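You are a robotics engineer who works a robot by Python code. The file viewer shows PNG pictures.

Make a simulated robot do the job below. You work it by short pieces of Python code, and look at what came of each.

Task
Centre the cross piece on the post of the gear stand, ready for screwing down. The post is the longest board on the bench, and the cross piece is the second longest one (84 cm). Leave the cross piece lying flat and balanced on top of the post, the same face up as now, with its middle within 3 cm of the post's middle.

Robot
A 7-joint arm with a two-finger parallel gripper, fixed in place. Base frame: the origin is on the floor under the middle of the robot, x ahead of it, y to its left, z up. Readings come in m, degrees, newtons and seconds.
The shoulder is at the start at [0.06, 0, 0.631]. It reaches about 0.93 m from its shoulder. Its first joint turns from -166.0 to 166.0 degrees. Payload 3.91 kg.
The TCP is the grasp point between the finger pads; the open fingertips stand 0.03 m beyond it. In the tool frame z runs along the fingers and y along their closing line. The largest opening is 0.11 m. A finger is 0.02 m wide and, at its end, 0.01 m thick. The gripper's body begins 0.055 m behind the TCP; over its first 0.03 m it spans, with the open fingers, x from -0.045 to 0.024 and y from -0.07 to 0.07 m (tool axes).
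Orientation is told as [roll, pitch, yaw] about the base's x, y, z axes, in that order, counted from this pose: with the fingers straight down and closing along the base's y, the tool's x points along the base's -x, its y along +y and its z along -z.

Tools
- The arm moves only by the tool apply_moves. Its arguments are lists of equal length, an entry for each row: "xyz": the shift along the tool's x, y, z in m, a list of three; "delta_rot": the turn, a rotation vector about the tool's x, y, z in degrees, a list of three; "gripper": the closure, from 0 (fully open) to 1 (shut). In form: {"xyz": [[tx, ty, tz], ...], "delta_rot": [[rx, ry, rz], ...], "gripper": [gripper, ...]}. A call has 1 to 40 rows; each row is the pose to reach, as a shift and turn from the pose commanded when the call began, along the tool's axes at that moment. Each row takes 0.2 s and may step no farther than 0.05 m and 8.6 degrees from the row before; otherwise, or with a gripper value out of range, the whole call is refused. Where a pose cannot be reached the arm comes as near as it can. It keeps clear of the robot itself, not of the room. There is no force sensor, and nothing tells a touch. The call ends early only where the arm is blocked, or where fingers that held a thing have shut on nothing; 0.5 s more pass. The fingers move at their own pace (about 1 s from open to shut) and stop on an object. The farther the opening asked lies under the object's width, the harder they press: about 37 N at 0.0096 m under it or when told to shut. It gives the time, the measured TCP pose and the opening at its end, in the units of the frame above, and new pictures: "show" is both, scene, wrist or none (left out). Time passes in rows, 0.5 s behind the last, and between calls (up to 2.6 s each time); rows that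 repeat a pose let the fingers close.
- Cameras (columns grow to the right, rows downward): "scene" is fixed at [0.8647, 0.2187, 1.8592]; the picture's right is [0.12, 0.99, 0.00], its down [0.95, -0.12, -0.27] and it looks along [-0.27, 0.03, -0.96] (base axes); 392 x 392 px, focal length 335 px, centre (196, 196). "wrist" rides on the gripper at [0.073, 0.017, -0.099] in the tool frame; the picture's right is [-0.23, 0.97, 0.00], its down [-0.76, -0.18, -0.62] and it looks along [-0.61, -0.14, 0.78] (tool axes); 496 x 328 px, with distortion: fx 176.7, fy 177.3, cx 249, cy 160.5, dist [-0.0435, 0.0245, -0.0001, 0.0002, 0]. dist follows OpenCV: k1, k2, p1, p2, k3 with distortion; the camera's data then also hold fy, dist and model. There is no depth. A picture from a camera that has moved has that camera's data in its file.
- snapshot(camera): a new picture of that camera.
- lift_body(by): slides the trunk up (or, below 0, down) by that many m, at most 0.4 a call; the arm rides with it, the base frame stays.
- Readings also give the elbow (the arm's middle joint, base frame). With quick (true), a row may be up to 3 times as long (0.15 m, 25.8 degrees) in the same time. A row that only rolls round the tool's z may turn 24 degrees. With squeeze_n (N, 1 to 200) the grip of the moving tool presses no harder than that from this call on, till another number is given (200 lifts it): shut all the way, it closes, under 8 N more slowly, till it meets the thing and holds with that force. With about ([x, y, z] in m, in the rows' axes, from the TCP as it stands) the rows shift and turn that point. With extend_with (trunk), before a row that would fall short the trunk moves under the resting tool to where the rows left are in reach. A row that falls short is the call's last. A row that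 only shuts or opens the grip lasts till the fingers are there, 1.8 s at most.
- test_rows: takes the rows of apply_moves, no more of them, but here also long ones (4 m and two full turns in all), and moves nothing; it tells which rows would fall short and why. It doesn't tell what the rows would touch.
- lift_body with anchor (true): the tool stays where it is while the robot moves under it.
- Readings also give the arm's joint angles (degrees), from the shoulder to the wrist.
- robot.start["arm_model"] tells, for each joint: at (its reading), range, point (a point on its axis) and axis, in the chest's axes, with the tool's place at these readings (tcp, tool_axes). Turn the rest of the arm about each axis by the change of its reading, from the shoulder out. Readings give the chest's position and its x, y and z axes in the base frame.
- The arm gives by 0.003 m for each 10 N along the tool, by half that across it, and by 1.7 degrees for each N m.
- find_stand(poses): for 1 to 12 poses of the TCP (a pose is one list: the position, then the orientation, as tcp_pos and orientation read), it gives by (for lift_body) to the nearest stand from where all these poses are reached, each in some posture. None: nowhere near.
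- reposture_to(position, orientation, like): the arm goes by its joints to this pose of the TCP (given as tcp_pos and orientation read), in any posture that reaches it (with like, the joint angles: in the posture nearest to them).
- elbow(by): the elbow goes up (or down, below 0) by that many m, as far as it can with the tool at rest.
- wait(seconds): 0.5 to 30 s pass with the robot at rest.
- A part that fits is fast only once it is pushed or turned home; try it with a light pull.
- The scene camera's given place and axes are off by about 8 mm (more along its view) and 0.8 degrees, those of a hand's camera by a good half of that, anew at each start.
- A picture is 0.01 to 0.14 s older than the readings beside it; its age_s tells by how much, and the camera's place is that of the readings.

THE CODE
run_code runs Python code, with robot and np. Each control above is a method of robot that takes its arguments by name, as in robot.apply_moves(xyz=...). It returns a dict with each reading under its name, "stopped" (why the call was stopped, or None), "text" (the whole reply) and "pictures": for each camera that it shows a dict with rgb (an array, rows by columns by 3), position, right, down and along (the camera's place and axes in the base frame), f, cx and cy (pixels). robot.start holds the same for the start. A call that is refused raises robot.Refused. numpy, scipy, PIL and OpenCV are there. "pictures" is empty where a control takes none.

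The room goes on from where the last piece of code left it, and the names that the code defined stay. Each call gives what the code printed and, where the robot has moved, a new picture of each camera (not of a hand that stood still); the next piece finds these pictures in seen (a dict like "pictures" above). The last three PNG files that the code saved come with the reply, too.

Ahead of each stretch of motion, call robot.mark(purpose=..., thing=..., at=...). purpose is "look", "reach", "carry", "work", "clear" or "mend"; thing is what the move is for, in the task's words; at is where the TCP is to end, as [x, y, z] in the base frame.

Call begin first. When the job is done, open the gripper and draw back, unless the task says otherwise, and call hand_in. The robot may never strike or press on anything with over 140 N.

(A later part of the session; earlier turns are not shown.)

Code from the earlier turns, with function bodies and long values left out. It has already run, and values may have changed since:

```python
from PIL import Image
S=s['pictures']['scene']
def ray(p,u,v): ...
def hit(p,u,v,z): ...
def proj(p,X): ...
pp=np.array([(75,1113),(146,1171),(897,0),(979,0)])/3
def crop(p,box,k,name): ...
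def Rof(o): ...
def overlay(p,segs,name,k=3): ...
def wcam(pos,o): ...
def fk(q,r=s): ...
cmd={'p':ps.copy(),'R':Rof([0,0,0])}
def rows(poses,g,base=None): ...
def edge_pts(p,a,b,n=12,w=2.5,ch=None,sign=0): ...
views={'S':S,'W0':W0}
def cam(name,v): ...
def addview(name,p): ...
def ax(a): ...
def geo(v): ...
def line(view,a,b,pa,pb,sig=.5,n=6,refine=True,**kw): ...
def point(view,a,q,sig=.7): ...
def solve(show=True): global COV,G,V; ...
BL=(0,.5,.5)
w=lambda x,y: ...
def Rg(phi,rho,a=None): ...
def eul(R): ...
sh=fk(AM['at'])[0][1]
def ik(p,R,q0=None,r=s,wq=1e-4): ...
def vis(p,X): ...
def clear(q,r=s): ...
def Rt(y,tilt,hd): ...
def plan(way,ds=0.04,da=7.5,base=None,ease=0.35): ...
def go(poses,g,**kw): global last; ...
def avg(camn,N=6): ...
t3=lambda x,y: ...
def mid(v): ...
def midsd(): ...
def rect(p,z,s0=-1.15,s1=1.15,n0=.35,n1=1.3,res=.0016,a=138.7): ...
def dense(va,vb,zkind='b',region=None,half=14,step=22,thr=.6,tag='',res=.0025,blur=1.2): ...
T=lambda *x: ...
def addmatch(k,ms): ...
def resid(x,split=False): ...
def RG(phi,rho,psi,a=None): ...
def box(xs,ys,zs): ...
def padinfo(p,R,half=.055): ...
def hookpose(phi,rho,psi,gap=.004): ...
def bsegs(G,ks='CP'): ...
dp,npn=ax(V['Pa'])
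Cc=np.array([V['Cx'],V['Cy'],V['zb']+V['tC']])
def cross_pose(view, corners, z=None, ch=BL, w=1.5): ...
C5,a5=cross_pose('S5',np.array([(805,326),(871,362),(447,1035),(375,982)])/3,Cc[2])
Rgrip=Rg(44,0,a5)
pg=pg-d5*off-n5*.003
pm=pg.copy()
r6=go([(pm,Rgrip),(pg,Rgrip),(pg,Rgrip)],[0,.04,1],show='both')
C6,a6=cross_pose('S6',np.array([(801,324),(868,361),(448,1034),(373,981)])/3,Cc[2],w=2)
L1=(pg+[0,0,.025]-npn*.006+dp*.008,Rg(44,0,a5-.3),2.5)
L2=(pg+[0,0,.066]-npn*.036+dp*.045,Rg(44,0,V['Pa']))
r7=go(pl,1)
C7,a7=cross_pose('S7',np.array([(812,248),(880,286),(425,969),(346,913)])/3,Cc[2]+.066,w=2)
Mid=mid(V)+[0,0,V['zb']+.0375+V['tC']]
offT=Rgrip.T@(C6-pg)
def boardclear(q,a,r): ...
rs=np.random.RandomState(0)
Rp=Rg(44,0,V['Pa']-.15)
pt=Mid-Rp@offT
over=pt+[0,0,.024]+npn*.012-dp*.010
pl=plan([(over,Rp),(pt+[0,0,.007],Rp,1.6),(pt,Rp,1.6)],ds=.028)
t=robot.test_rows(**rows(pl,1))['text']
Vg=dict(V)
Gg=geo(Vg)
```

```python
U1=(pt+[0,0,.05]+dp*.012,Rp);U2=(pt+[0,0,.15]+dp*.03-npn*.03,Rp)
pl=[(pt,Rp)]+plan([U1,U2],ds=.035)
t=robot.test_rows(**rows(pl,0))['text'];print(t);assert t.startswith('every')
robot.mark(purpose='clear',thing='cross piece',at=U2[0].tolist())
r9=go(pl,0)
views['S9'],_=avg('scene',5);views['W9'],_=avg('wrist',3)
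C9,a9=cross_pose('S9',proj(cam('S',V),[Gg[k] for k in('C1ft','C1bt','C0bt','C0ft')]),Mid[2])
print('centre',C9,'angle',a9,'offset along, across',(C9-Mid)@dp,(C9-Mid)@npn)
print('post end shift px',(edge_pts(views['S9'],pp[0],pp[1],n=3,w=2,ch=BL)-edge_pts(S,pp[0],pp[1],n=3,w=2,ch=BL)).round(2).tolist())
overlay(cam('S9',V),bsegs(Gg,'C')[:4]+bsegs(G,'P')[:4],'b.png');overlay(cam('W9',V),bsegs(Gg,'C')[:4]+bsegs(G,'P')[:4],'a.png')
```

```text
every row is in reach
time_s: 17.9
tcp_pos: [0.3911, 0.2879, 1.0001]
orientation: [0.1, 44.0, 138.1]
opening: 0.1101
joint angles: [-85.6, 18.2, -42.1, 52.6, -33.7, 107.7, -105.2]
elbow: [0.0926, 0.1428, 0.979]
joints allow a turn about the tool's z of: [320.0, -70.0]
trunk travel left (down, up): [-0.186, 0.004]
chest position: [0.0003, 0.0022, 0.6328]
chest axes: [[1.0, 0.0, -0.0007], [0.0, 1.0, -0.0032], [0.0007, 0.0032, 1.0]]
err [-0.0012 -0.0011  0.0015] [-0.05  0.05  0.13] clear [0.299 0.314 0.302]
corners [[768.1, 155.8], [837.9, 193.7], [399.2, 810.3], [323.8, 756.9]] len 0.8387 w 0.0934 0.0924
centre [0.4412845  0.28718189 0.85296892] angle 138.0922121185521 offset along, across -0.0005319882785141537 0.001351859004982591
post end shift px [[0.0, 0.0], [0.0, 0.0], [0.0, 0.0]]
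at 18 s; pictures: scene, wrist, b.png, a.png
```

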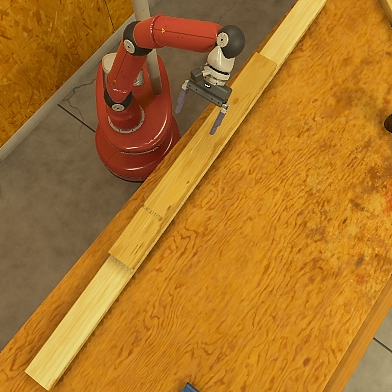

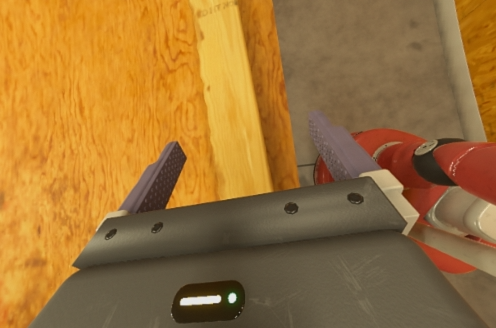

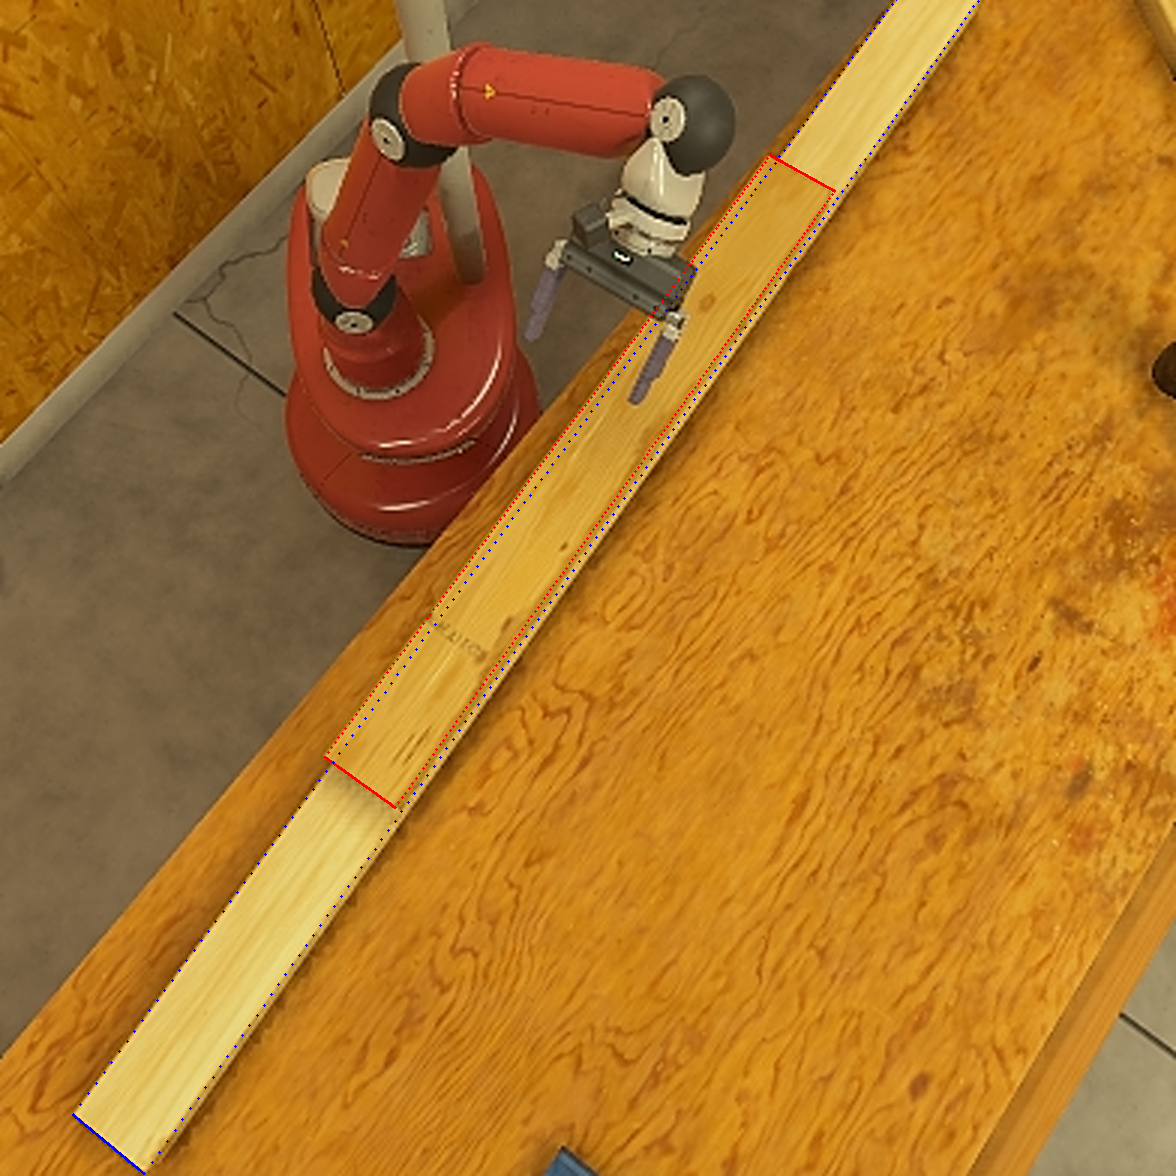

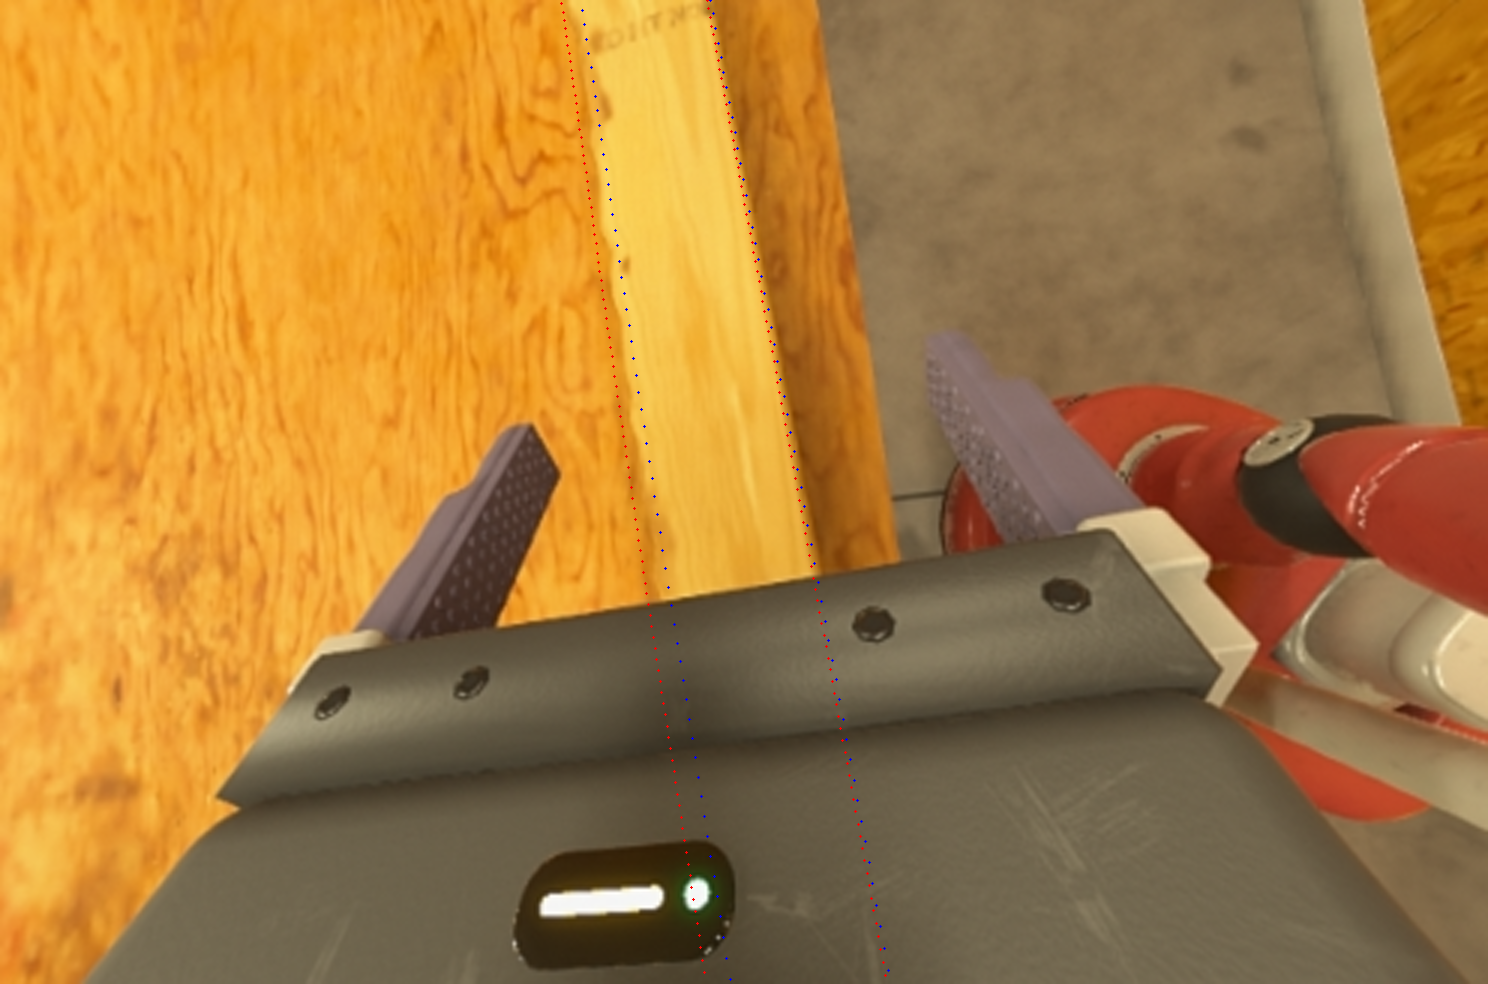

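Request:
hand_in()

```text
Handed in.
```

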